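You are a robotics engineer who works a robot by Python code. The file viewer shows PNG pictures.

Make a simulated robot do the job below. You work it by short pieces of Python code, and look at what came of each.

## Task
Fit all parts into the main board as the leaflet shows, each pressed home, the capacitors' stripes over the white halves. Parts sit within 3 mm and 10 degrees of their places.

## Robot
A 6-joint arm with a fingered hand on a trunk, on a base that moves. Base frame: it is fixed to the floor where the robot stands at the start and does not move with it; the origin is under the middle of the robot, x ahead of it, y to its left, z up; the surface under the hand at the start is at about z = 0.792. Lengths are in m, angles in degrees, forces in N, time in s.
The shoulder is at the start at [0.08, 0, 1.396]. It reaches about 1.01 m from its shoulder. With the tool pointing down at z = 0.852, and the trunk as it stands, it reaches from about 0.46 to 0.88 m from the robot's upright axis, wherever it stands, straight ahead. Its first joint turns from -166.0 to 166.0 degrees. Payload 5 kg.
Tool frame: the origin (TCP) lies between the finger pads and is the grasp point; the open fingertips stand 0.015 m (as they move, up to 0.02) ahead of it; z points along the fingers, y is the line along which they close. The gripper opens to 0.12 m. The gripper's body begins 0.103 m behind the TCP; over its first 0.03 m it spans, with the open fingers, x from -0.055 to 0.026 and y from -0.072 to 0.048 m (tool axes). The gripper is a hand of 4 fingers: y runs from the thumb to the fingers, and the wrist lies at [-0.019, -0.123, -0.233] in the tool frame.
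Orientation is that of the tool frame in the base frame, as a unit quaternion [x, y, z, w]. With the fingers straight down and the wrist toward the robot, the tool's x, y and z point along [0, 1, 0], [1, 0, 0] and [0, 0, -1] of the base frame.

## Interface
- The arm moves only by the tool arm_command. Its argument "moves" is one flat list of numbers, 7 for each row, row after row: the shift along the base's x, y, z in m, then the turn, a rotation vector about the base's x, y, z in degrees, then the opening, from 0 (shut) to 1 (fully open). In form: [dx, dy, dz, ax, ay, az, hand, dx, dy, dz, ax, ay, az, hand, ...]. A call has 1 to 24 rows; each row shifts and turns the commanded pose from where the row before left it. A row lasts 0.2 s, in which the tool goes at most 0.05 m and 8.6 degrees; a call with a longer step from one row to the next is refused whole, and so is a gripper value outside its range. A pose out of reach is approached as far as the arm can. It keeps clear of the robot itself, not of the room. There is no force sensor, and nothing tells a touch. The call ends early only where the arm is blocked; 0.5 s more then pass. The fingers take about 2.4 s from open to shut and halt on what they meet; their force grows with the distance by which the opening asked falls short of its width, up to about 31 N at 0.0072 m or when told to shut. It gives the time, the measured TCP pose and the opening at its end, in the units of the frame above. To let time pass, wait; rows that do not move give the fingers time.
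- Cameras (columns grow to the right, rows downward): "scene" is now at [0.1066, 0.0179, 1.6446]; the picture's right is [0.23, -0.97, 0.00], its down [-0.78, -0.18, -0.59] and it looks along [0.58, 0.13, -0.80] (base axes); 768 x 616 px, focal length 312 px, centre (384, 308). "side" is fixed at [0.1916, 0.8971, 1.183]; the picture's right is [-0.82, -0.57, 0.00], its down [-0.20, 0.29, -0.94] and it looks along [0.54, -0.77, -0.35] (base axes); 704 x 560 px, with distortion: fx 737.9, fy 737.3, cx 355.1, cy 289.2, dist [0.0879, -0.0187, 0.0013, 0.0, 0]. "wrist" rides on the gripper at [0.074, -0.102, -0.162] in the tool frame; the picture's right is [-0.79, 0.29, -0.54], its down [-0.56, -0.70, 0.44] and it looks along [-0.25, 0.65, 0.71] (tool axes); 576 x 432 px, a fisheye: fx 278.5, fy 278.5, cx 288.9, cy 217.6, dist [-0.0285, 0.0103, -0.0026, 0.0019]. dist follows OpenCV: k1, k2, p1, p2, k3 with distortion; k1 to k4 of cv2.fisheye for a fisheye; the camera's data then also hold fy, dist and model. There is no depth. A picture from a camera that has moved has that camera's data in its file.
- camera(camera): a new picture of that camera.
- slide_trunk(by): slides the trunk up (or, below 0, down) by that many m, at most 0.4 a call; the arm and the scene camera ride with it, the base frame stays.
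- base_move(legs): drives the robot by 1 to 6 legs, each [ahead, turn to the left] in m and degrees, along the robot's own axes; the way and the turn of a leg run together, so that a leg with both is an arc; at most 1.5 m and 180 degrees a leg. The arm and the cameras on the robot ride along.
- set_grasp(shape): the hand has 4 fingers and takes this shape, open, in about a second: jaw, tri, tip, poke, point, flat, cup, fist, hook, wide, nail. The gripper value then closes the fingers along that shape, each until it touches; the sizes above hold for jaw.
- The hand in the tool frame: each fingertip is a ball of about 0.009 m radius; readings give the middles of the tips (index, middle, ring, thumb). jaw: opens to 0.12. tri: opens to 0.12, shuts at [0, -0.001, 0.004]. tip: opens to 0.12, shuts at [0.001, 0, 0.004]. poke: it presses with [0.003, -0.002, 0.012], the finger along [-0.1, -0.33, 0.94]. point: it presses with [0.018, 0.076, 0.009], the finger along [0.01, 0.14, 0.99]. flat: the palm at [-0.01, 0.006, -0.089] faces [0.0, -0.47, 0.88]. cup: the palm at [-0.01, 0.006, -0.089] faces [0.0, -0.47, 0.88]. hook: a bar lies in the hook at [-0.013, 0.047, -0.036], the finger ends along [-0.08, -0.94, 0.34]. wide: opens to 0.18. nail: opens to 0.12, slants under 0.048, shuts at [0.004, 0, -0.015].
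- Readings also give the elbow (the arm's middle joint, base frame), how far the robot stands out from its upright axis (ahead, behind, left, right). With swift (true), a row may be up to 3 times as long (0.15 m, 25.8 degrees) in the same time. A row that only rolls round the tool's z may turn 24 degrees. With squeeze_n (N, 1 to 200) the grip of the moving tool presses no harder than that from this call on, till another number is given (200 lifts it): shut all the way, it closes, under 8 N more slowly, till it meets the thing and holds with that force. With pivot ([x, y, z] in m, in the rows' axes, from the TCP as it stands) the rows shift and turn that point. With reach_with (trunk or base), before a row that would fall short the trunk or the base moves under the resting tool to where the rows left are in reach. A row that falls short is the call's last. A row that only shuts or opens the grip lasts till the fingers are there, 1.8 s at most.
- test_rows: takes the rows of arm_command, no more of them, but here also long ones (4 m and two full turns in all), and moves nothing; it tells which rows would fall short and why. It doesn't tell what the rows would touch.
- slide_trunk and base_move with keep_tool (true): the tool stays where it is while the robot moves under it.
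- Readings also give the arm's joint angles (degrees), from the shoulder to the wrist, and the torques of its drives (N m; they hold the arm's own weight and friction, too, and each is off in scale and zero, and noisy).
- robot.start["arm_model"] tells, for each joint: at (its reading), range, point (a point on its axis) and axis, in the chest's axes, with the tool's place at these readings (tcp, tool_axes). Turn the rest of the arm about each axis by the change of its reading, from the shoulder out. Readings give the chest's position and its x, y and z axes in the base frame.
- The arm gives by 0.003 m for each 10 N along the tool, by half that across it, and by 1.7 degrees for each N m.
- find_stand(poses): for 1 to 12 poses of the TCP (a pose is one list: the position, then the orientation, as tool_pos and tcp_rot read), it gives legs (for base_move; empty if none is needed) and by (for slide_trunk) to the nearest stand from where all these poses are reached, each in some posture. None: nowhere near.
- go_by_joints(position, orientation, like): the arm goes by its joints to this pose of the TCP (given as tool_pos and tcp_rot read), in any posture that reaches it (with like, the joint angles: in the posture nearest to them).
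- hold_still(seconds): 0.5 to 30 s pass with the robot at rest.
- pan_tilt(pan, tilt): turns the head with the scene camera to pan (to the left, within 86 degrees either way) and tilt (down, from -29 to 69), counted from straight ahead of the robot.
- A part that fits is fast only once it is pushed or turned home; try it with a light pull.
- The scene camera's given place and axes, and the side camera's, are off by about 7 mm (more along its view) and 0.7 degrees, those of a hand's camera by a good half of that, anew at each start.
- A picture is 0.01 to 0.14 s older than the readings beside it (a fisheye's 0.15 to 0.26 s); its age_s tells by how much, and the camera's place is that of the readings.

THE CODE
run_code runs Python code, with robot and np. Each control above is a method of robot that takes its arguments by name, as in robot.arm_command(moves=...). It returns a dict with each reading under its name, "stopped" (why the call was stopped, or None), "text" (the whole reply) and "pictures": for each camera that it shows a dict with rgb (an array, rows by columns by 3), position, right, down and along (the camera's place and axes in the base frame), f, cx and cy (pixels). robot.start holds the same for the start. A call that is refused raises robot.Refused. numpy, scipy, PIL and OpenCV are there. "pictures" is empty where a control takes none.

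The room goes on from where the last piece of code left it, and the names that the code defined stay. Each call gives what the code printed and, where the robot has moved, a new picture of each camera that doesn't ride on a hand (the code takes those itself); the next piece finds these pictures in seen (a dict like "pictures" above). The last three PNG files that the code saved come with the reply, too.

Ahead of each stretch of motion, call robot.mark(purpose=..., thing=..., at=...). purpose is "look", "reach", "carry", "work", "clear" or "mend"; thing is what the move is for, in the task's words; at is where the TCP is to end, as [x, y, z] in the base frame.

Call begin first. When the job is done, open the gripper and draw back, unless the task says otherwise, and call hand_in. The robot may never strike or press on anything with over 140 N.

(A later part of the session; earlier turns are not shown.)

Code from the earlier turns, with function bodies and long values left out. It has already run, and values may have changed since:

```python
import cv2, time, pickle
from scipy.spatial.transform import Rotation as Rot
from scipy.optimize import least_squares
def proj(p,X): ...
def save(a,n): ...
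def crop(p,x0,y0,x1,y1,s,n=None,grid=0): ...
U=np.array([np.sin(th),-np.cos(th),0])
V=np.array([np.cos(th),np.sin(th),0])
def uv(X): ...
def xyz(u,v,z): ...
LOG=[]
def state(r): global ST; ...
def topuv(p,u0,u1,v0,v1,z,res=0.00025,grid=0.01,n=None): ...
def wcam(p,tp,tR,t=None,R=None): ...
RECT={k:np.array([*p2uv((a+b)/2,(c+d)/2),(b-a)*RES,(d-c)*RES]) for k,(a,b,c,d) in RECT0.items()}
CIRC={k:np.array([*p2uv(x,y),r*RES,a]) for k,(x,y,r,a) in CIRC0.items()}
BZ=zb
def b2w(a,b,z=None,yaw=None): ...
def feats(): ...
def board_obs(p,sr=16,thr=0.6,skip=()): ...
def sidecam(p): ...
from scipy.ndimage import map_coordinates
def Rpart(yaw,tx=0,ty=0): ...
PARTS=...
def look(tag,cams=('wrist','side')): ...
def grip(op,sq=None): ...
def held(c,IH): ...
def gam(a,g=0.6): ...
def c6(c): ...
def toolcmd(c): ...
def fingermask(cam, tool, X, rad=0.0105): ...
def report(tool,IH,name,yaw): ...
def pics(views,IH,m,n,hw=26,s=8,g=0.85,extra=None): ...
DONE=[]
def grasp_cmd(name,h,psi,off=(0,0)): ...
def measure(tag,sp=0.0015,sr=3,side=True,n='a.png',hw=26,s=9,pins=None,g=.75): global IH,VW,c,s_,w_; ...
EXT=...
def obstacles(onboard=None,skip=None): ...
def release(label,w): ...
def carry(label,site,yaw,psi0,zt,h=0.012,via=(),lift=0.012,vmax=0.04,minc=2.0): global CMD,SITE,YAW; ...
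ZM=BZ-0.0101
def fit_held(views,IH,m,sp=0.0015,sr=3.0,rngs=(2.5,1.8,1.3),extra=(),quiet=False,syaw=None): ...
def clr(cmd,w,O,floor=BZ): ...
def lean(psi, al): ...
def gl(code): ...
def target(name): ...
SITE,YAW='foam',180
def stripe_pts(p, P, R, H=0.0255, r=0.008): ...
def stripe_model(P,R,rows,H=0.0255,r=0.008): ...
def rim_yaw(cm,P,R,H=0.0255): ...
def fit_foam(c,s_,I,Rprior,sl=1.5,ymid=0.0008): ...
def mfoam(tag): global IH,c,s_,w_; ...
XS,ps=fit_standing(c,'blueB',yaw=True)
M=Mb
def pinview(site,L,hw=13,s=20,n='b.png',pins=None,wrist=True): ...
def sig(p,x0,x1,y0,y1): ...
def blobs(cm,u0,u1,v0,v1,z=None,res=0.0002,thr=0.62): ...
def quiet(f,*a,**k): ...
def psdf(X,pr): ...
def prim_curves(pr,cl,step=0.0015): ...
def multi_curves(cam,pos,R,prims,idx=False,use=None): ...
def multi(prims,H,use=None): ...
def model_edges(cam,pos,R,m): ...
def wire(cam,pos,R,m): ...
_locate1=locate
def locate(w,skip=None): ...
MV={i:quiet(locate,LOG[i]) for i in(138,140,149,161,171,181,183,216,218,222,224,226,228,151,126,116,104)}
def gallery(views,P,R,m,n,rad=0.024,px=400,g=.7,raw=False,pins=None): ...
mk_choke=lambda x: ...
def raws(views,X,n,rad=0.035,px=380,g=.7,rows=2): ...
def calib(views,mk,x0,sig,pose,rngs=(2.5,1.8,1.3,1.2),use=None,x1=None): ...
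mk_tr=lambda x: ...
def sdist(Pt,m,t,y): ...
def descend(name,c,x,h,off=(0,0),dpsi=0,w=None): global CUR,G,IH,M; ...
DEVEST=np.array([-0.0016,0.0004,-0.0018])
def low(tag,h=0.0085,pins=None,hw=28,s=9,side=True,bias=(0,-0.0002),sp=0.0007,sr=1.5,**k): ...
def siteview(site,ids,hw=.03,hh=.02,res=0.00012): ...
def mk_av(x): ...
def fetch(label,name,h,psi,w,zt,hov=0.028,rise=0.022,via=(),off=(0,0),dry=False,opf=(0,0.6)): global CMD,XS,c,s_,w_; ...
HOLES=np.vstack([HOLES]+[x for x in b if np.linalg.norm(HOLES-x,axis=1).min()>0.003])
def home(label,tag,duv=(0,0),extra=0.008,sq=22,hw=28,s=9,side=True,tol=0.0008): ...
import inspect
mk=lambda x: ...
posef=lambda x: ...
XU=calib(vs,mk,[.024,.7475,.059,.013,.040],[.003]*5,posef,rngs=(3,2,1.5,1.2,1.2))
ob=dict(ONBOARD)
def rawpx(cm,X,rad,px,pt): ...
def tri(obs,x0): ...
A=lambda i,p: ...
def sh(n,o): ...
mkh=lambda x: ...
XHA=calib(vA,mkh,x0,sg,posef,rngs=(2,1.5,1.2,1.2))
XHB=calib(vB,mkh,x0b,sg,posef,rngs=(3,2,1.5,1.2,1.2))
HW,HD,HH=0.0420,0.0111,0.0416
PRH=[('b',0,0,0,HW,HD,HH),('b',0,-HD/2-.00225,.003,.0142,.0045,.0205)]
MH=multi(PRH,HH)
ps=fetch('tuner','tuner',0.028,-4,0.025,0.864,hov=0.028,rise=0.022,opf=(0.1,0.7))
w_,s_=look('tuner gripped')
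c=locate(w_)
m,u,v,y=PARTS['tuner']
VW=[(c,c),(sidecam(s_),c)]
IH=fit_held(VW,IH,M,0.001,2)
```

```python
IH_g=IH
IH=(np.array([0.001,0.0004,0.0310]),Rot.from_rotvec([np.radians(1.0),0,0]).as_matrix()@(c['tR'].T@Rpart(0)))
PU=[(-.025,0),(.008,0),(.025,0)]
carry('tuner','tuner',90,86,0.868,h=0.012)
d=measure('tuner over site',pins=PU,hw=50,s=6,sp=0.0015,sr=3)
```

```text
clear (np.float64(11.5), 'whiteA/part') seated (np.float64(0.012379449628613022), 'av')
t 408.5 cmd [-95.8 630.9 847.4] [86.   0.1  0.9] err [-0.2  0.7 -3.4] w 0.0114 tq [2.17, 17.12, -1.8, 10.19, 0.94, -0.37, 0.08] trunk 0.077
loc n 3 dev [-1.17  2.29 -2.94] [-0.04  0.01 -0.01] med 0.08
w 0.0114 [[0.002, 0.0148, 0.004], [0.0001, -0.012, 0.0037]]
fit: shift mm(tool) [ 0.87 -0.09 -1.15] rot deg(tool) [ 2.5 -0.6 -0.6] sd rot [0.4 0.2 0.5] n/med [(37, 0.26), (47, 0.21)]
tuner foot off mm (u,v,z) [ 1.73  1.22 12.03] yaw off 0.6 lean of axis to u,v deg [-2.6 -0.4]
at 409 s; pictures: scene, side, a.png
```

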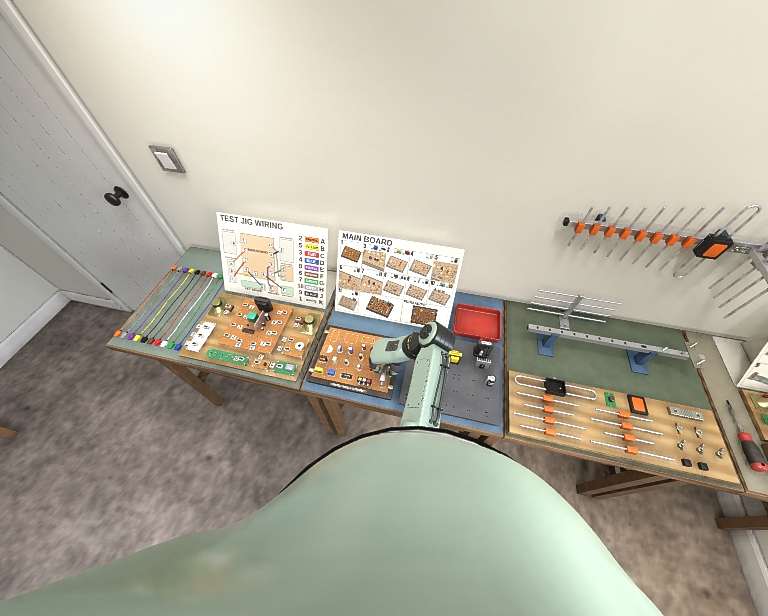

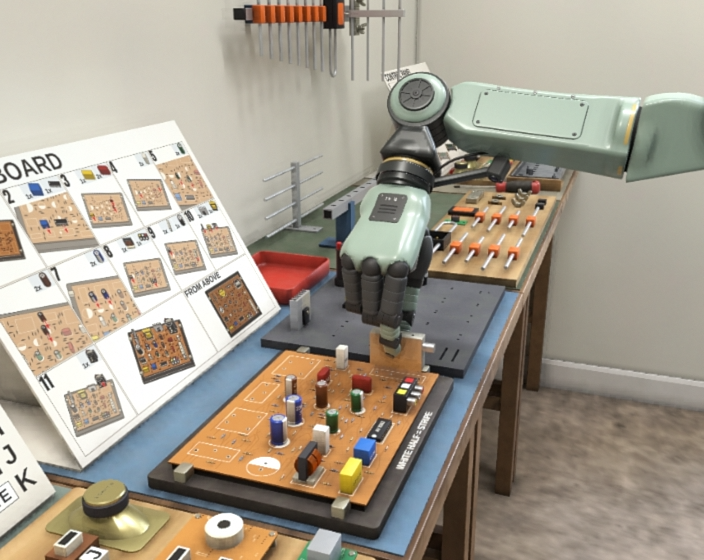

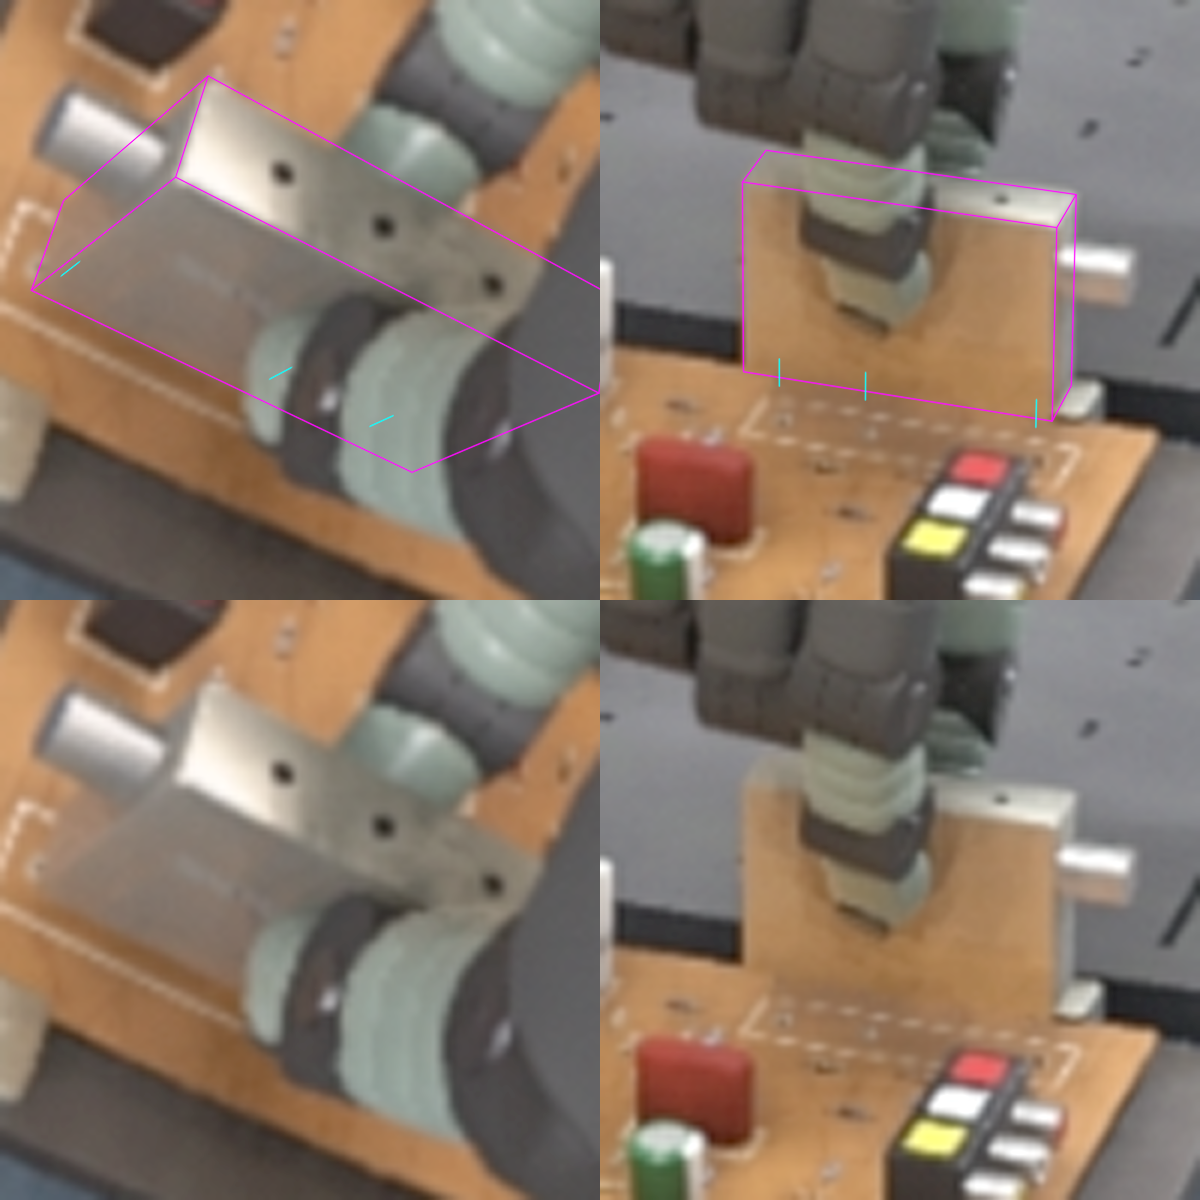

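```python
sc=sidecam(s_)
a=gam(topuv(sc,XU[0]-.04,XU[0]+.04,XU[1]-.015,XU[1]+.015,ZM,res=0.0001),.7).copy()
for p in PU: cv2.drawMarker(a,(int((.04+p[0])/.0001),150),(0,255,255),0,14)
save(a,'a.png')
save(gam(crop(c,0,0,576,432,2),.8),'b.png')
print(w_['ob'].keys())
```

```text
dict_keys([('fb', 1), ('tuner', 2), ('tuner', 3)])
at 409 s; pictures: a.png, b.png
```

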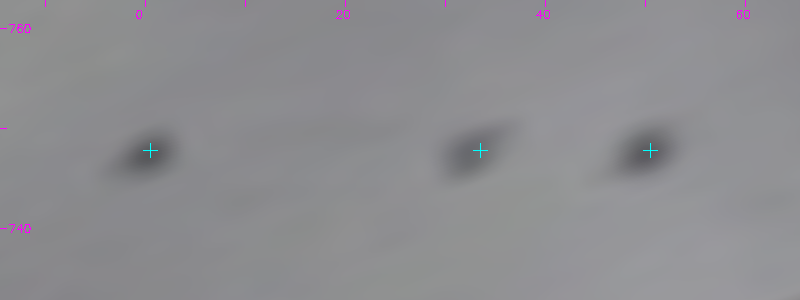

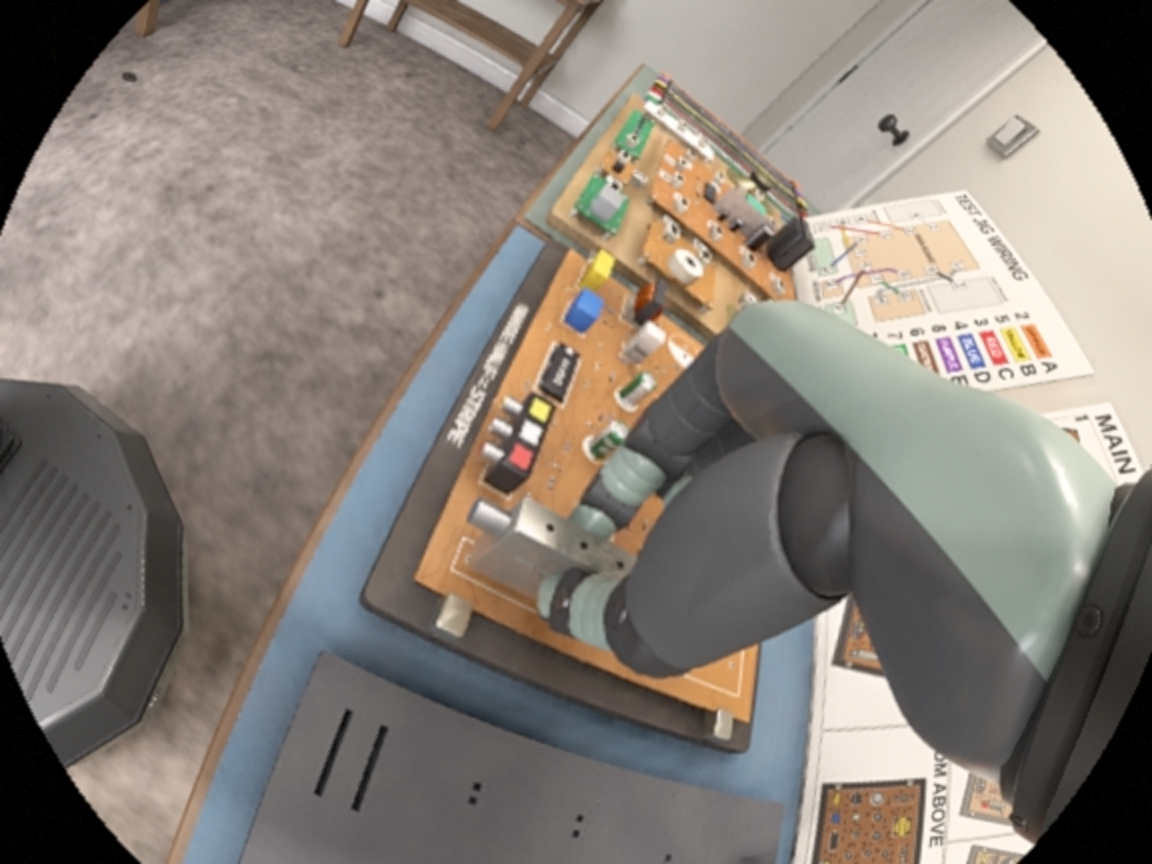

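```python
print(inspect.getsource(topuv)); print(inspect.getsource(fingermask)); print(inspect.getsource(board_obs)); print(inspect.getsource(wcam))
print(type(LOG),len(LOG))
L_=[(i,p.get('tag'),len(p.get('ob',{})),c6(p['st']['cmd']).round(3).tolist()) for i,p in (enumerate(LOG) if isinstance(LOG,list) else LOG.items()) if p['rgb'].shape[1]==576]
for l in L_: print(l)
```

```text
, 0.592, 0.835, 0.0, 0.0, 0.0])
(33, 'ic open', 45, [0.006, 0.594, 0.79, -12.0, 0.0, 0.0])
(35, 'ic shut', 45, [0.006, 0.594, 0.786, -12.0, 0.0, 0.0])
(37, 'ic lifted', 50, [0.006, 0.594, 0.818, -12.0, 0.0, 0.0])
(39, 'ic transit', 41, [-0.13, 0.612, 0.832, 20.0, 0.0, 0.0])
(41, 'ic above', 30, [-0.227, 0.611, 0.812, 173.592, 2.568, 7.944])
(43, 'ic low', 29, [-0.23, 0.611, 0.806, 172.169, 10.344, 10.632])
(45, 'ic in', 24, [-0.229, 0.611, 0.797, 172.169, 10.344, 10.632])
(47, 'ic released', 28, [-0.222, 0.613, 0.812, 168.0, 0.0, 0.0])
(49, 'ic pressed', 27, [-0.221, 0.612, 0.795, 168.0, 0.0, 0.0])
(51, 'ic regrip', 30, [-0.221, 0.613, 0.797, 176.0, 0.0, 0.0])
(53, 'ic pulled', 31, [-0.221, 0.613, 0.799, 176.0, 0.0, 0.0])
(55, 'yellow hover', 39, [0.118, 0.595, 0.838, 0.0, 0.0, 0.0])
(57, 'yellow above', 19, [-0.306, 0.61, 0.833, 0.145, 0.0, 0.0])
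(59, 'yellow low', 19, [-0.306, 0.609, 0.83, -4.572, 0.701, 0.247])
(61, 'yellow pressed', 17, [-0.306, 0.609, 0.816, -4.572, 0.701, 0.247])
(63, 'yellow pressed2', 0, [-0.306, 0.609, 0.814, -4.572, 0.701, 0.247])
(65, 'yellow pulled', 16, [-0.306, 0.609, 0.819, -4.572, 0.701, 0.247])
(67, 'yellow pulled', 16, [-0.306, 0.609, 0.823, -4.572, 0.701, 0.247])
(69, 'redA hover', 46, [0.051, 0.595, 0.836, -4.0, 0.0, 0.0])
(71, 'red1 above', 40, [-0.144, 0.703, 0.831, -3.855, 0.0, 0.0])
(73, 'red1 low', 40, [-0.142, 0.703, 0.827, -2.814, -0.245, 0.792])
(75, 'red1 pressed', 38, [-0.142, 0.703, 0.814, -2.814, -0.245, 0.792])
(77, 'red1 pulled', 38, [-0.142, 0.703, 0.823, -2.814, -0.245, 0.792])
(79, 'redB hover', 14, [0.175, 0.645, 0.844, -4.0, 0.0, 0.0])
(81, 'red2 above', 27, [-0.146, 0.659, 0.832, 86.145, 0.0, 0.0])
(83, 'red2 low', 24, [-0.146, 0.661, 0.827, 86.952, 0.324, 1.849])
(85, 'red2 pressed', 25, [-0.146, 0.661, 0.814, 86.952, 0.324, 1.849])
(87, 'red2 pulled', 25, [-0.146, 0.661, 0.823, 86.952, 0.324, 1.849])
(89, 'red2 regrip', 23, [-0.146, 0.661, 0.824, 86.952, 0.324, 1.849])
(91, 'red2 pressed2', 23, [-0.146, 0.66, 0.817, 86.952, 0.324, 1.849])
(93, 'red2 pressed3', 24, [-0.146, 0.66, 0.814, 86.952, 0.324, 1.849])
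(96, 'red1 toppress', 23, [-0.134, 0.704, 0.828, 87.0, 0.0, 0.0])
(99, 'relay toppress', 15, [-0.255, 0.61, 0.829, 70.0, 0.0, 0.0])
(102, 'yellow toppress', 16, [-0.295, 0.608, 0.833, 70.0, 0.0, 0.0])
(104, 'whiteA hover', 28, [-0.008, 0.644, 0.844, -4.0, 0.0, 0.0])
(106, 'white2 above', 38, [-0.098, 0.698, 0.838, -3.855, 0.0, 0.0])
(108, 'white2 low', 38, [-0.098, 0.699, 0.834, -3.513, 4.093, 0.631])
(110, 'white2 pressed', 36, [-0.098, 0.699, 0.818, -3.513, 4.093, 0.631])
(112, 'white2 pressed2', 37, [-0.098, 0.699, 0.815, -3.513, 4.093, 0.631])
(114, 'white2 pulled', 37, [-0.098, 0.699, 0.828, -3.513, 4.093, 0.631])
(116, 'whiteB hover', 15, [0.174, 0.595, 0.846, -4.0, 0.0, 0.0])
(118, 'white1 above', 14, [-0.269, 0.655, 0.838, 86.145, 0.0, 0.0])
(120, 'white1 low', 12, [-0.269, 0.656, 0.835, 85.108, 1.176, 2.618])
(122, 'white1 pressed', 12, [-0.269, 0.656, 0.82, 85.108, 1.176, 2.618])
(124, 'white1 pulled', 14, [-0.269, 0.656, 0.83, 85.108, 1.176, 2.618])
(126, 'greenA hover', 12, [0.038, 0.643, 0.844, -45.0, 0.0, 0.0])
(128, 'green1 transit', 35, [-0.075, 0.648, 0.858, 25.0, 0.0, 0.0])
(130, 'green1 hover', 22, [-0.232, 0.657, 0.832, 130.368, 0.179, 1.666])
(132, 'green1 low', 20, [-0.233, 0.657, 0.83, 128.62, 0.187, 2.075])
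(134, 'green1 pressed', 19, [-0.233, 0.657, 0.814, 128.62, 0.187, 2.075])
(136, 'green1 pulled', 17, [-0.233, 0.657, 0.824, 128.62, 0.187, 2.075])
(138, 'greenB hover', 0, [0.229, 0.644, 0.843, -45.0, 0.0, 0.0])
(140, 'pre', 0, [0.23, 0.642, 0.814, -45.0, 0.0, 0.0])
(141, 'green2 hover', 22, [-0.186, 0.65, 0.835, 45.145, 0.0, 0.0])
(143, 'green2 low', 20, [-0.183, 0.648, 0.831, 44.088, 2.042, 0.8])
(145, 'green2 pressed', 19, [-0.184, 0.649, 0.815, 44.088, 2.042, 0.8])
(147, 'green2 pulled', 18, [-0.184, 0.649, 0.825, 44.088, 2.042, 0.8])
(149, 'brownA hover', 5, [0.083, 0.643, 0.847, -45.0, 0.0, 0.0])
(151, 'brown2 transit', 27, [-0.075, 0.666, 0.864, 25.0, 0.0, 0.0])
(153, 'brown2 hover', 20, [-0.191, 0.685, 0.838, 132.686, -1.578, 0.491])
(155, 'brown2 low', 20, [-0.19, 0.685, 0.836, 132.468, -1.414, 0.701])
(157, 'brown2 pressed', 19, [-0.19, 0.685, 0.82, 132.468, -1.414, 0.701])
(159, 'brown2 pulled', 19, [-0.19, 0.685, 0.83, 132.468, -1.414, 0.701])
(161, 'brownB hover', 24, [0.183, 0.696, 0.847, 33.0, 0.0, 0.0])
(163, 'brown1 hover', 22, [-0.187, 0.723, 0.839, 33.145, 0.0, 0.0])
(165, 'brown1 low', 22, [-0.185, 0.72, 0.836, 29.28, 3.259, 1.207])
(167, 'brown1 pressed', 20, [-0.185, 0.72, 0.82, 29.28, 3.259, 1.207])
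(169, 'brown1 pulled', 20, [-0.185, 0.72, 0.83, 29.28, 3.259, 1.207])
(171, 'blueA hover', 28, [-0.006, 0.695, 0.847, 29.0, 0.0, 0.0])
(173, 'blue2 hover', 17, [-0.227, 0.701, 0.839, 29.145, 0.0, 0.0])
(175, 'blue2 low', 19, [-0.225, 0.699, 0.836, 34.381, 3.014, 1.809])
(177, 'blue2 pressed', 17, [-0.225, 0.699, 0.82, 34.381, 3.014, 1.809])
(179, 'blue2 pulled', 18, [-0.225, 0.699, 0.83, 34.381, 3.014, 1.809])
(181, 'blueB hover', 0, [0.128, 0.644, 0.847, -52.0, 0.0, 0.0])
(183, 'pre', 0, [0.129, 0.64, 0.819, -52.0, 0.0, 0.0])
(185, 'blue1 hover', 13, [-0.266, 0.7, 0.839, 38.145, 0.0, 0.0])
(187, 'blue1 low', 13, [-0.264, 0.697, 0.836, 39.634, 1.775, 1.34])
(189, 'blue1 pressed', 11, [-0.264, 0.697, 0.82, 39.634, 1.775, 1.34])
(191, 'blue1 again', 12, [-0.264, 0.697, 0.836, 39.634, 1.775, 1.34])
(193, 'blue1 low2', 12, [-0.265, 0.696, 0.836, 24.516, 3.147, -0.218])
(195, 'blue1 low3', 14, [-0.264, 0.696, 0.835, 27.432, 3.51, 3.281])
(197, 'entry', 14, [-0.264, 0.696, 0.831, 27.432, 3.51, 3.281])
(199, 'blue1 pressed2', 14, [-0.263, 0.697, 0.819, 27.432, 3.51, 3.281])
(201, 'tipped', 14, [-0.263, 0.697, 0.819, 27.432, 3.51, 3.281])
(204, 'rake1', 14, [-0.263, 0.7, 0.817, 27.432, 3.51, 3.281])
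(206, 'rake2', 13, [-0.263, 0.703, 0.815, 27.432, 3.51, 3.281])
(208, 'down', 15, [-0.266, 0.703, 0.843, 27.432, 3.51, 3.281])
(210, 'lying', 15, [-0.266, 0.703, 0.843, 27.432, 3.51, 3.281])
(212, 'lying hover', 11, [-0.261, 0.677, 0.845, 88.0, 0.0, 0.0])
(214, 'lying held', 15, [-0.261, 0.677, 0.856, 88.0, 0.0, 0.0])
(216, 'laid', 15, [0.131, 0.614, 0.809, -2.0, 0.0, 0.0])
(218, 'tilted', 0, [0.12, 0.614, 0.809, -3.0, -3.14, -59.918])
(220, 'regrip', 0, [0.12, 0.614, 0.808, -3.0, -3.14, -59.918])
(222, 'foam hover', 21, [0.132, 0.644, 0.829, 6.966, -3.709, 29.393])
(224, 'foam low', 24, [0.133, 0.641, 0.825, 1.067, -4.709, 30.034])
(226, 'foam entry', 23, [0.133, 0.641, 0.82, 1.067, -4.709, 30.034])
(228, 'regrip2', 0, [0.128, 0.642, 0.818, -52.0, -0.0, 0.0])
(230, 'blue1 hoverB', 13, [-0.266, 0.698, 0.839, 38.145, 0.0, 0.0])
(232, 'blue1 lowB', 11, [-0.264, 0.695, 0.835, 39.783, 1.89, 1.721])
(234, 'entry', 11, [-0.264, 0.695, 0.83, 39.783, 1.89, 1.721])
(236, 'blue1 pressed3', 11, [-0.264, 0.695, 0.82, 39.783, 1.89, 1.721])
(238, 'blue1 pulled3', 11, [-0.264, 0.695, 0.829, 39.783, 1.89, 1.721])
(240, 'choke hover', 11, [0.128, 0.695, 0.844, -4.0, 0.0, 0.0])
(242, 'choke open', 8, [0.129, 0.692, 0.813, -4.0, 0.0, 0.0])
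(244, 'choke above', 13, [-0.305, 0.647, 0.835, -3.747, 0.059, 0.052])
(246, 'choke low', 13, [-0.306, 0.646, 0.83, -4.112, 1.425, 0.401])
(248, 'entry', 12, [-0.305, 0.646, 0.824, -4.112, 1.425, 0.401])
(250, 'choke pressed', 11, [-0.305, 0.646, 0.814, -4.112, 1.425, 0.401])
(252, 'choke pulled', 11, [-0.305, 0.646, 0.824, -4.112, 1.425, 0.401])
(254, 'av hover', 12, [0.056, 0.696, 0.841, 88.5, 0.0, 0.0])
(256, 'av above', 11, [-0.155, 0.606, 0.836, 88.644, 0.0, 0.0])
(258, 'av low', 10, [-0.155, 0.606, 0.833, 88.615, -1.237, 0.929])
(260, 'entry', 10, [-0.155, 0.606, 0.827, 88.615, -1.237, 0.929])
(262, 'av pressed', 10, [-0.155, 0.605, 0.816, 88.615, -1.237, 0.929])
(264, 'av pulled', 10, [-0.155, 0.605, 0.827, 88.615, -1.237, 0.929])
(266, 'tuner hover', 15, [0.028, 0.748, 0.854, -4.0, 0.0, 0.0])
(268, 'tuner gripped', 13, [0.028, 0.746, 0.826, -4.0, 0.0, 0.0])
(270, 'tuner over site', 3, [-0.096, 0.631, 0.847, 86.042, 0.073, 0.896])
at 409 s; pictures: none, as the robot has not moved
```

```python
print([ (i,LOG[i].get('tag'),len(LOG[i].get('ob',{})),c6(LOG[i]['st']['cmd']).round(3).tolist()) for i in range(33) if LOG[i]['rgb'].shape[1]==576])
print(RECT,CIRC)
```

```text
[(0, 'start', 0, [-0.163, 0.696, 1.045, -15.0, 0.0, 0.0]), (3, 'after base', 0, [-0.163, 0.696, 1.045, -15.0, 0.0, 0.0]), (4, 'A', 0, [-0.06, 0.665, 0.955, -35.0, 0.0, 0.0]), (5, 'B', 0, [0.08, 0.63, 0.9, -62.0, 0.0, 0.0]), (6, 'C', 0, [0.215, 0.6, 0.865, -90.0, 0.0, 0.0]), (8, 'C2', 0, [0.215, 0.6, 0.865, -90.0, 0.0, 0.0]), (10, 'C3', 0, [0.215, 0.6, 0.865, -90.0, 0.0, 0.0]), (11, 'relay open', 0, [0.226, 0.591, 0.808, -90.0, 0.0, 0.0]), (13, 'relay shut', 0, [0.226, 0.591, 0.808, -90.0, 0.0, 0.0]), (15, 'relay lifted', 0, [0.216, 0.591, 0.858, -90.0, 0.0, 0.0]), (17, 'relay transit', 0, [-0.16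, 0.61, 0.86, 15.0, 0.0, 0.0]), (19, 'relay hover', 0, [-0.268, 0.608, 0.838, 180.0, 0.0, 0.0]), (21, 'relay low', 42, [-0.269, 0.61, 0.827, 177.722, -1.914, 0.202]), (23, 'relay in', 39, [-0.269, 0.611, 0.817, 177.722, -1.914, 0.202]), (25, 'relay pressed', 39, [-0.269, 0.611, 0.814, 177.722, -1.914, 0.202]), (27, 'relay pulled', 38, [-0.269, 0.611, 0.82, 177.722, -1.914, 0.202]), (29, 'relay pulled2', 39, [-0.269, 0.611, 0.822, 177.722, -1.914, 0.202]), (31, 'ic hover', 58, [-0.003, 0.592, 0.835, 0.0, 0.0, 0.0])]
{'hs1': array([-0.30200079,  0.74605035,  0.02021525,  0.04338095]), 'tr': array([-0.2441074 ,  0.74813212,  0.04147221,  0.03558783]), 'hs2': array([-0.18433268,  0.75594044,  0.04289824,  0.0203406 ]), 'fb': array([-0.11649803,  0.74618981,  0.04924318,  0.03961223]), 'red1': array([-0.14637557,  0.70009175,  0.02334881,  0.01048383]), 'red2': array([-0.14631996,  0.65607614,  0.01028268,  0.02343745]), 'white2': array([-0.10040939,  0.69603992,  0.01416253,  0.01166088]), 'white1': array([-0.26902367,  0.6521383 ,  0.01175012,  0.0144436 ]), 'choke': array([-0.30783568,  0.64807067,  0.02853143,  0.02146155]), 'yellow': array([-0.30787868,  0.60822115,  0.02694499,  0.01271598]), 'relay': array([-0.26704528,  0.61019658,  0.02144919,  0.01631369]), 'ic': array([-0.21817136,  0.61222306,  0.03901111,  0.01811326]), 'av': array([-0.15627812,  0.60412921,  0.04533639,  0.01549312]), 'tuner': array([-0.09849156,  0.63009728,  0.01552401,  0.06134741])} {'big': array([-0.30807962,  0.69214735,  0.01525   ,  0.        ]), 'blue1': array([-2.6702933e-01,  6.9627166e-01,  1.0250000e-02,  9.0000000e+01]), 'blue2': array([-2.27962060e-01,  6.98076984e-01,  1.02500000e-02,  1.80000000e+02]), 'brown1': array([-1.88045147e-01,  7.20113421e-01,  8.75000000e-03,  1.80000000e+02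]), 'brown2': array([-0.19056884,  0.68414767,  0.00875   ,  0.        ]), 'green1': array([-0.23240625,  0.65613058,  0.0085    ,  0.        ]), 'green2': array([-1.86203466e-01,  6.46439551e-01,  8.50000000e-03,  9.00000000e+01])}
at 409 s; pictures: none, as the robot has not moved
```

```python
def refit(w):
    F=feats(); tp,tR=toolcmd(w['st']['cmd']); tp=0.3*(tp+xyz(*DEVEST))+0.7*(np.array(w['st']['tool_pos'])+[0,0,0.0005]+0.0005*V)
    cam=lambda x: wcam(w,tp+x[:3],Rot.from_rotvec(x[3:]).as_matrix()@tR)
    X=np.array([b2w(*F[k]) for k in w['ob']]); o=np.array(list(w['ob'].values()))
    s=least_squares(lambda x:np.r_[((proj(cam(x),X)-o)/0.2).ravel(),x[:3]/0.0012,x[3:]/0.002],np.zeros(6),x_scale=.001); return cam(s.x)
MU0,MU1,MV0,MV1,MR=-.345,-.065,.57,.79,0.0002
gu,gv=np.meshgrid(MU0+np.arange(int(round((MU1-MU0)/MR)))*MR,MV1-np.arange(int(round((MV1-MV0)/MR)))*MR)
GX=gu[...,None]*U+gv[...,None]*V+np.array([0,0,BZ])
def rect(cm):
    q=proj(cm,GX[::8,::8].reshape(-1,3)).reshape(GX[::8,::8].shape[:2]+(2,))
    yy,xx=np.mgrid[:GX.shape[0],:GX.shape[1]]/8.
    mx=map_coordinates(q[...,0],[yy,xx],order=1,mode='nearest').astype(np.float32); my=map_coordinates(q[...,1],[yy,xx],order=1,mode='nearest').astype(np.float32)
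    return cv2.remap(cm['rgb'],mx,my,cv2.INTER_CUBIC)
ids=[21,25,29,31,33,37,39,41,45,47,53,57,61,69,71,75,81,85,96,99,106,110,118,128,130,141,151,153,163,173]
RC={i:refit(LOG[i]) for i in ids}
RI={i:rect(RC[i]) for i in ids}
St=np.array([RI[i] for i in ids]).astype(np.float32)
def boardlike(I): return (I[...,0]>120)&(I[...,0]>I[...,2]+25)&(I[...,0]>I[...,1]+8)
out=[]
for I,i in zip(St,ids):
    g=boardlike(I).astype(np.uint8); g=cv2.morphologyEx(g,cv2.MORPH_CLOSE,cv2.getStructuringElement(cv2.MORPH_ELLIPSE,(21,21))); g=cv2.erode(g,np.ones((15,15),np.uint8))
    dist=np.linalg.norm(GX-RC[i]['position'],axis=2); g=g*(dist<0.29)
    J=I.copy(); J[g==0]=np.nan; out.append(J)
import warnings
with warnings.catch_warnings():
    warnings.simplefilter('ignore'); MOS=np.nanmedian(np.array(out),0); CNT=np.isfinite(np.array(out)[...,0]).sum(0)
MOS=np.nan_to_num(MOS); save(MOS.astype(np.uint8),'a.png'); del out,St
```

```text
at 409 s; pictures: a.png
```

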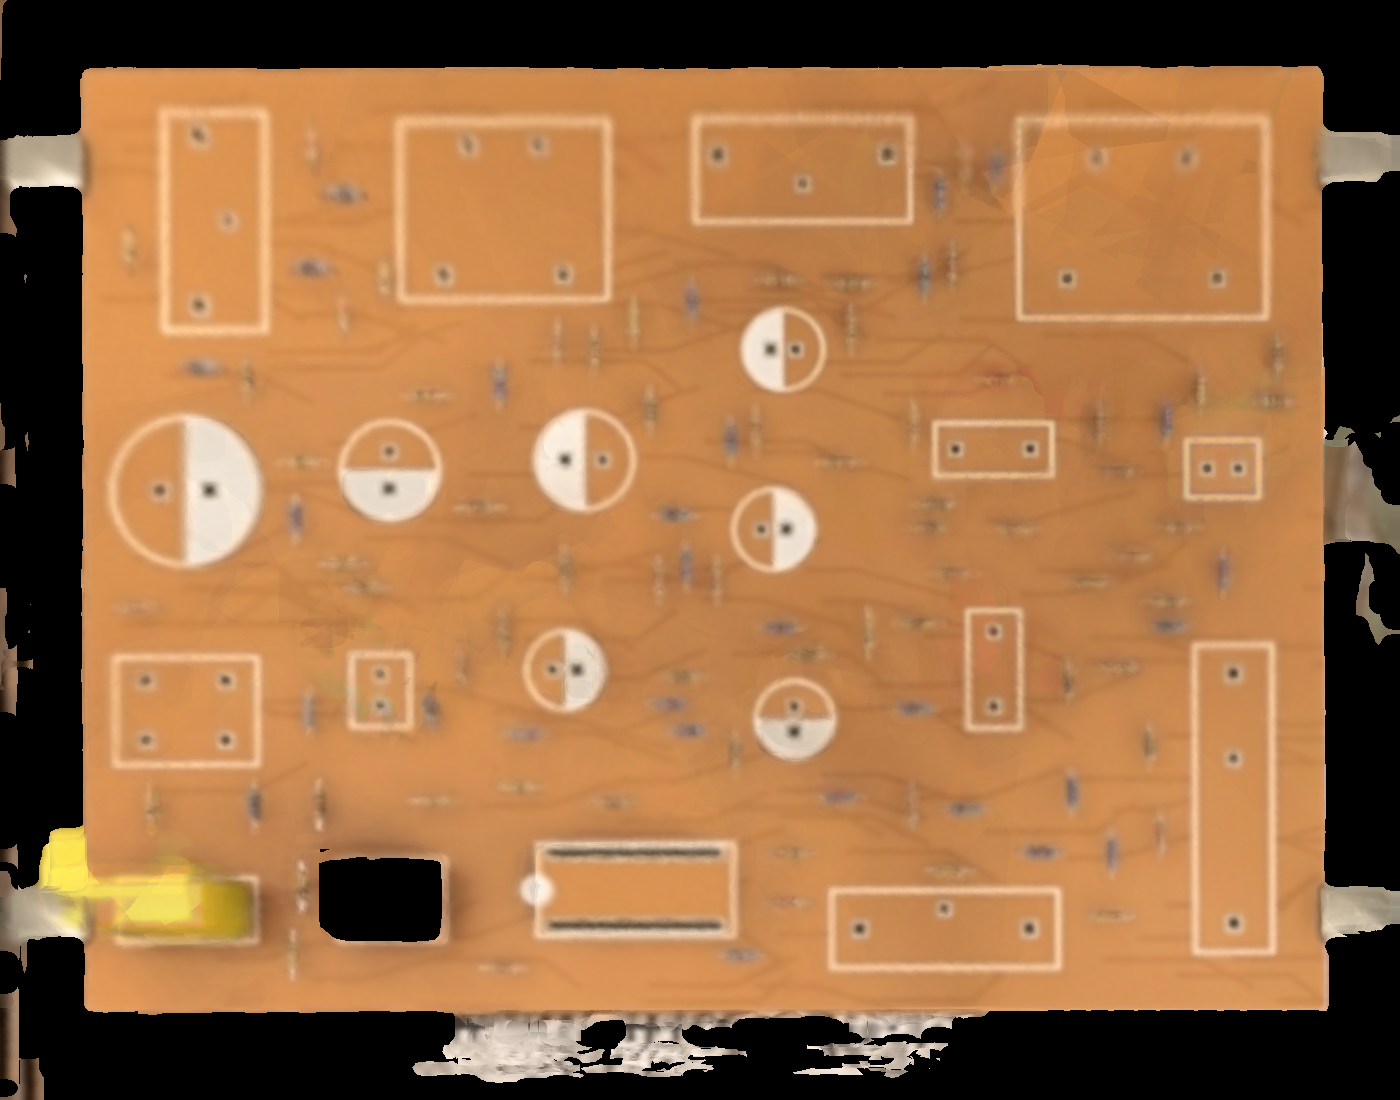

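```python
def mos2uv(x,y): return np.array([MU0+x*MR,MV1-y*MR])
def holec(x,y,r=7):
    g=MOS[...,0]
    for it in range(4):
        xi,yi=int(round(x)),int(round(y)); p=g[yi-r:yi+r+1,xi-r:xi+r+1]; yy,xx=np.mgrid[-r:r+1,-r:r+1]
        wt=np.clip(np.percentile(p,45)-p,0,None)*((xx**2+yy**2)<=r*r); x=xi+(wt*xx).sum()/wt.sum(); y=yi+(wt*yy).sum()/wt.sum()
    return mos2uv(x,y)
BH={'hs1':[(198,135),(227,219),(199,304)],'tr':[(467,145),(538,144),(443,274),(563,274)],'hs2':[(718,154),(802,183),(887,154)],'fb':[(1096,158),(1186,157),(1067,278),(1217,278)],'big':[(160,490),(209,490)],'tuner':[(1233,673),(1233,758),(1234,923)]}
BH={k:np.array([holec(*p) for p in L]) for k,L in BH.items()}
for k in BH: print(k,((BH[k]-uv(target(k))[:2])*1e3).round(2).tolist())
def prof(cm,X,Xn,rng=3):
    q=proj(cm,X); qn=proj(cm,X+Xn*0.001); tg=proj(cm,X+np.cross(Xn,[0,0,1])*0.001)-q; tg/=np.linalg.norm(tg,axis=1)[:,None]
    nr=np.stack([-tg[:,1],tg[:,0]],1); nr*=np.sign(((qn-q)*nr).sum(1))[:,None]
    ts=np.arange(-rng-1,rng+1.01,0.25); pts=q[:,None,None,:]+ts[None,:,None,None]*nr[:,None,None,:]+np.array([-1.,0,1])[None,None,:,None]*tg[:,None,None,:]
    im=cm['rgb'].astype(np.float32); Pf=np.stack([map_coordinates(im[...,k],[pts[...,1],pts[...,0]],order=1,mode='nearest').mean(2) for k in range(3)],2)
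    return q,nr,ts,Pf
def isb(p): return (p[...,0]>110)&(p[...,0]>p[...,2]*1.5)&(p[...,0]>p[...,1]*1.2)&(p[...,0]<p[...,1]*1.75)
EDG=[-0.3285,-0.0800,0.5875,0.7765]
def edge_pts(E=None):
    E=EDG if E is None else E; Xs=[];Ns=[];K=[]
    for k,(n,pts) in enumerate([(-U,[(E[0],v) for v in np.arange(.592,.772,.004)]),(U,[(E[1],v) for v in np.arange(.592,.772,.004)]),(-V,[(u,E[2]) for u in np.arange(-.324,-.084,.004)]),(V,[(u,E[3]) for u in np.arange(-.324,-.084,.004)])]):
        for p in pts: Xs.append(b2w(*p)); Ns.append(n); K.append(k)
    return np.array(Xs),np.array(Ns),np.array(K)
def edge_meas(cm,rng=3):
    X,N,K=edge_pts(); q,nr,ts,Pf=prof(cm,X,N,rng); out=[]
    for j in range(len(X)):
        if not(8<q[j,0]<568 and 8<q[j,1]<424) or np.linalg.norm(X[j]-cm['position'])>.33: continue
        p=Pf[j]
        if not(isb(p[:4]).all() and (p[-4:].max(1)<105).all() and (np.ptp(p[-4:],axis=1)<28).all()): continue
        r=p[:,0]; hi,lo=r[:4].mean(),r[-4:].mean(); dd=r[:-2]-r[2:]; k=dd.argmax()
        if k in(0,len(dd)-1): continue
        t=ts[k+1]+.25*(dd[k-1]-dd[k+1])/(2*(dd[k-1]-2*dd[k]+dd[k+1])-1e-9)
        sc_=((proj(cm,X[j]+N[j]*.001)-q[j])*nr[j]).sum()
        out.append([*X[j],*(q[j]+t*nr[j]),*nr[j],K[j],t/sc_,(cm['position']-X[j])@N[j]])
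    return np.array(out).reshape(-1,10)
for i in ids:
    o=edge_meas(RC[i]); print(i,[(k,int((o[:,7]==k).sum()),round(float(np.median(o[o[:,7]==k,8])),2),round(float(np.median(o[o[:,7]==k,9])),2)) for k in range(4) if (o[:,7]==k).sum()>3])
```

```text
hs1 [[-3.4, 17.29], [2.65, 0.27], [-3.14, -16.74]]
tr [[-7.2, 13.09], [6.71, 13.18], [-12.16, -12.79], [11.81, -12.91]]
hs2 [[-16.99, 3.17], [-0.04, -2.57], [16.92, 3.33]]
fb [[-9.13, 12.03], [8.78, 12.03], [-14.98, -12.06], [15.01, -11.87]]
big [[-5.0, 0.17], [4.94, 0.13]]
tuner [[-0.06, 25.08], [-0.06, 8.12], [0.06, -24.86]]
21 [(0, 17, 0.45, -0.14), (1, 13, 0.56, -0.11), (2, 24, 0.49, -0.12)]
25 [(0, 17, 0.46, -0.14), (1, 16, 0.55, -0.11), (2, 24, 0.47, -0.12)]
29 [(0, 17, 0.6, -0.14), (1, 14, 0.54, -0.11), (2, 24, 0.52, -0.12)]
31 [(1, 37, 0.71, 0.0), (2, 58, 0.67, 0.09)]
33 [(1, 39, 0.57, -0.01), (2, 32, 0.57, 0.07)]
37 [(1, 39, 0.59, -0.01), (2, 35, 0.59, 0.07)]
39 [(0, 28, 0.57, -0.16), (2, 53, 0.65, 0.09)]
41 [(0, 14, 0.63, -0.21), (1, 29, 0.52, -0.04), (2, 24, 0.36, -0.1)]
45 [(0, 13, 0.88, -0.22), (1, 29, 0.49, -0.03), (2, 20, 0.42, -0.08)]
47 [(1, 32, 0.43, -0.05), (2, 19, 0.51, -0.1)]
53 [(1, 31, 0.51, -0.06), (2, 19, 0.5, -0.11)]
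57 [(0, 36, 0.67, 0.05), (2, 51, 0.55, 0.07)]
61 [(0, 36, 0.59, 0.06), (2, 33, 0.51, 0.07)]
69 [(1, 37, 0.76, 0.05), (2, 34, 0.66, 0.08)]
71 [(0, 36, 0.5, -0.1), (1, 17, 0.74, -0.15), (2, 28, 0.33, -0.02), (3, 49, 0.84, -0.17)]
75 [(0, 33, 0.56, -0.11), (1, 17, 0.63, -0.14), (2, 33, 0.33, -0.02), (3, 48, 0.73, -0.17)]
81 [(1, 39, 0.68, 0.02), (2, 60, 0.35, 0.01)]
85 [(1, 39, 0.71, 0.03), (2, 60, 0.36, 0.01)]
96 [(1, 40, 0.78, 0.04), (2, 31, 0.33, -0.03), (3, 12, 0.9, -0.16)]
99 [(0, 8, 0.62, -0.14), (2, 44, 0.67, 0.08)]
106 [(0, 27, 0.61, -0.15), (1, 21, 0.57, -0.1), (2, 43, 0.37, -0.02), (3, 60, 0.85, -0.17)]
110 [(0, 22, 0.61, -0.15), (1, 17, 0.44, -0.1), (2, 35, 0.34, -0.01)]
118 [(0, 15, 0.9, -0.15), (2, 49, 0.24, 0.02)]
128 [(1, 17, 0.72, -0.02), (2, 60, 0.45, 0.06)]
130 [(1, 24, 0.53, -0.03), (2, 35, 0.36, -0.07), (3, 27, 0.81, -0.12)]
141 [(0, 31, 0.55, -0.16), (1, 29, 0.68, -0.09), (2, 57, 0.37, 0.06)]
151 [(1, 19, 0.73, -0.02), (2, 60, 0.43, 0.04)]
153 [(1, 36, 0.53, 0.01), (2, 30, 0.49, -0.11), (3, 47, 0.68, -0.08)]
163 [(0, 38, 0.54, -0.13), (1, 15, 0.79, -0.12), (2, 29, 0.11, -0.02), (3, 38, 0.82, -0.17)]
173 [(0, 38, 0.56, -0.08), (1, 13, 0.8, -0.17), (2, 35, 0.18, 0.01)]
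at 409 s; pictures: none, as the robot has not moved
```

```python
EDG=[-0.32908,-0.07938,0.58708,0.7773]
HOLES=np.vstack([HOLES,[[XU[0]-.025,XU[1]]],[[XU[0]+.008,XU[1]]],[[XU[0]+.025,XU[1]]]]) if False else HOLES
_locate2=locate
def hole_obs(cm,skip):
    I=rect(cm).astype(np.float32); out=[]
    for k,L in BH.items():
        if k in skip: continue
        for p in L:
            X=xyz(*p,BZ)
            if np.linalg.norm(X-cm['position'])>.3: continue
            x,y=(p[0]-MU0)/MR,(MV1-p[1])/MR; xi,yi=int(round(x)),int(round(y)); r=14; s=6
            W_=I[yi-r-s:yi+r+s+1,xi-r-s:xi+r+s+1]
            if (W_[...,0]>W_[...,2]*1.2).mean()<.9: continue
            T=MOS[yi-r:yi+r+1,xi-r:xi+r+1].astype(np.float32); T=T-T.mean((0,1))
            m=cv2.matchTemplate(W_-W_.mean((0,1)),T,cv2.TM_CCOEFF_NORMED); a,b=np.unravel_index(m.argmax(),m.shape)
            if m[a,b]<.8 or a in(0,2*s) or b in(0,2*s): continue
            dy=a-s+.5*(m[a-1,b]-m[a+1,b])/(m[a-1,b]-2*m[a,b]+m[a+1,b]); dx=b-s+.5*(m[a,b-1]-m[a,b+1])/(m[a,b-1]-2*m[a,b]+m[a,b+1])
            out.append((X,proj(cm,xyz(*mos2uv(x+dx,y+dy),BZ))))
    return out
def locate(w,skip=None):
    c=quiet(_locate1,w,skip); skip=tuple(DONE) if skip is None else skip; F=feats(); nb=c.get('nb')
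    tp,tR=toolcmd(w['st']['cmd']); tp=0.3*(tp+xyz(*DEVEST))+0.7*(np.array(w['st']['tool_pos'])+[0,0,0.0005]+0.0005*V)
    cam=lambda x: wcam(w,tp+x[:3],Rot.from_rotvec(x[3:]).as_matrix()@tR)
    x=np.r_[c['tp']-tp,Rot.from_matrix(c['tR']@tR.T).as_rotvec()]
    for it in range(2):
        pr=[]
        for b in blobs(c,-.03,.25,.575,.82):
            d=np.linalg.norm(HOLES-b,axis=1)
            if d.min()<0.003 and np.linalg.norm(xyz(*b,ZM)-c['position'])<0.31: pr.append((xyz(*HOLES[d.argmin()],ZM),proj(c,xyz(*b,ZM))))
        nh=len(pr); ho=hole_obs(c,skip); pr+=ho
        if not nb: pr+=[(b2w(*F[k]),v) for k,v in w['ob'].items()]
        X=np.array([p[0] for p in pr]).reshape(-1,3); o=np.array([p[1] for p in pr]).reshape(-1,2); E=edge_meas(c,3 if it==0 else 2)
        wE=np.array([min(1,np.sqrt(5/(E[:,7]==k).sum())) for k in E[:,7]])
        def f(x):
            cm=cam(x); r=((proj(cm,X)-o)/0.2).ravel() if len(X) else np.zeros(0); r=np.sign(r)*2*np.sqrt(np.log1p((r/2)**2))
            e=((proj(cm,E[:,:3])-E[:,3:5])*E[:,5:7]).sum(1)/0.25 if len(E) else np.zeros(0); e=np.sign(e)*2*np.sqrt(np.log1p((e/2)**2))*wE
            return np.r_[r,e,x[:3]/0.0012,x[3:]/0.002]
        s=least_squares(f,x,x_scale=.001); x=s.x; c=cam(x)
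    sd=np.sqrt(np.diag(np.linalg.inv(s.jac.T@s.jac)))
    print('loc corners',0 if nb else len(w['ob']),'foam',nh,'holes',len(ho),'edges',np.bincount(E[:,7].astype(int),minlength=4),'dev',((uv(c['tp'])-c6(w['st']['cmd'])[:3])*1e3).round(2),np.degrees(uv(x[3:])).round(2),'sd',(sd[:3]*1e3).round(2),'med',np.median(np.linalg.norm(proj(c,X)-o,axis=1)).round(2) if len(X) else None)
    return c
import copy
allbut=[k for k in list(RECT)+list(CIRC) if k not in('fb',)]
for i in (81,130,153,163,99):
    w=dict(LOG[i]); print(i,((uv(RC[i]['tp'])-c6(w['st']['cmd'])[:3])*1e3).round(2)); locate(w,allbut)
c=locate(w_); VW=[(c,c),(sidecam(s_),c)]; IH=fit_held(VW,IH,M,0.0015,3); report(c,IH,SITE,YAW)
```

```text
81 [-0.9  -2.02 -2.16]
loc corners 3 foam 0 holes 3 edges [ 0 39 59  0] dev [-0.96 -2.04 -2.1 ] [ 0.01 -0.03  0.07] sd [0.11 0.1  0.28] med 0.22
130 [-0.81 -0.88 -1.77]
loc corners 0 foam 0 holes 0 edges [ 0 24 30 25] dev [-0.66 -0.99 -1.78] [-0.02 -0.03  0.05] sd [0.16 0.14 0.2 ] med None
153 [-2.29 -0.18 -1.91]
loc corners 3 foam 2 holes 4 edges [ 1 36 23 46] dev [-2.19 -0.18 -1.69] [ 0.05 -0.11 -0.02] sd [0.1  0.07 0.13] med 0.12
163 [-1.92  1.56 -2.23]
loc corners 3 foam 0 holes 3 edges [23 15 44 38] dev [-2.04  1.38 -2.  ] [-0.02 -0.04  0.17] sd [0.13 0.12 0.1 ] med 0.13
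99 [-1.48 -1.72  4.13]
loc corners 0 foam 0 holes 0 edges [ 7  0 44  0] dev [-2.05 -1.05  3.42] [ 0.02 -0.02  0.11] sd [0.25 0.76 0.92] med None
loc corners 3 foam 4 holes 0 edges [ 0 38 44  0] dev [-0.78  2.07 -2.05] [-0.08  0.01  0.  ] sd [0.11 0.15 0.27] med 0.09
fit: shift mm(tool) [-0.19  0.46  0.81] rot deg(tool) [ 0.2  0.  -0. ] sd rot [0.4 0.2 0.6] n/med [(36, 0.25), (48, 0.19)]
tuner foot off mm (u,v,z) [ 1.77  1.18 12.12] yaw off 0.7 lean of axis to u,v deg [-2.8 -0.3]
at 409 s; pictures: none, as the robot has not moved
```

```python
d,yw,ln=low('tuner',h=0.0085,pins=PU,hw=50,s=6,bias=(0,-0.0003))
pinview('tuner',[s_],hw=34,s=14,wrist=False)
```

```text
t 409.6 cmd [-96.1 629.6 843.8] [85.4 -0.2  3.7] err [ 0.7  2.4 -3.4] w 0.0114 tq [2.35, 16.39, -1.86, 10.05, 0.92, -0.42, 0.0] trunk 0.077
loc corners 3 foam 4 holes 0 edges [ 0 38 44  0] dev [-0.09  2.35 -1.58] [ 0.01 -0.06  0.21] sd [0.1  0.14 0.25] med 0.17
w 0.0114 [[0.002, 0.0148, 0.004], [0.0001, -0.012, 0.0037]]
fit: shift mm(tool) [0.07 0.03 0.07] rot deg(tool) [0.1 0.  0.2] sd rot [0.4 0.2 0.5] n/med [(34, 0.27), (47, 0.19)]
tuner foot off mm (u,v,z) [ 0.72 -0.05  8.9 ] yaw off 0.1 lean of axis to u,v deg [-0.1 -0.1]
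at 410 s; pictures: scene, side, a.png, b.png
```

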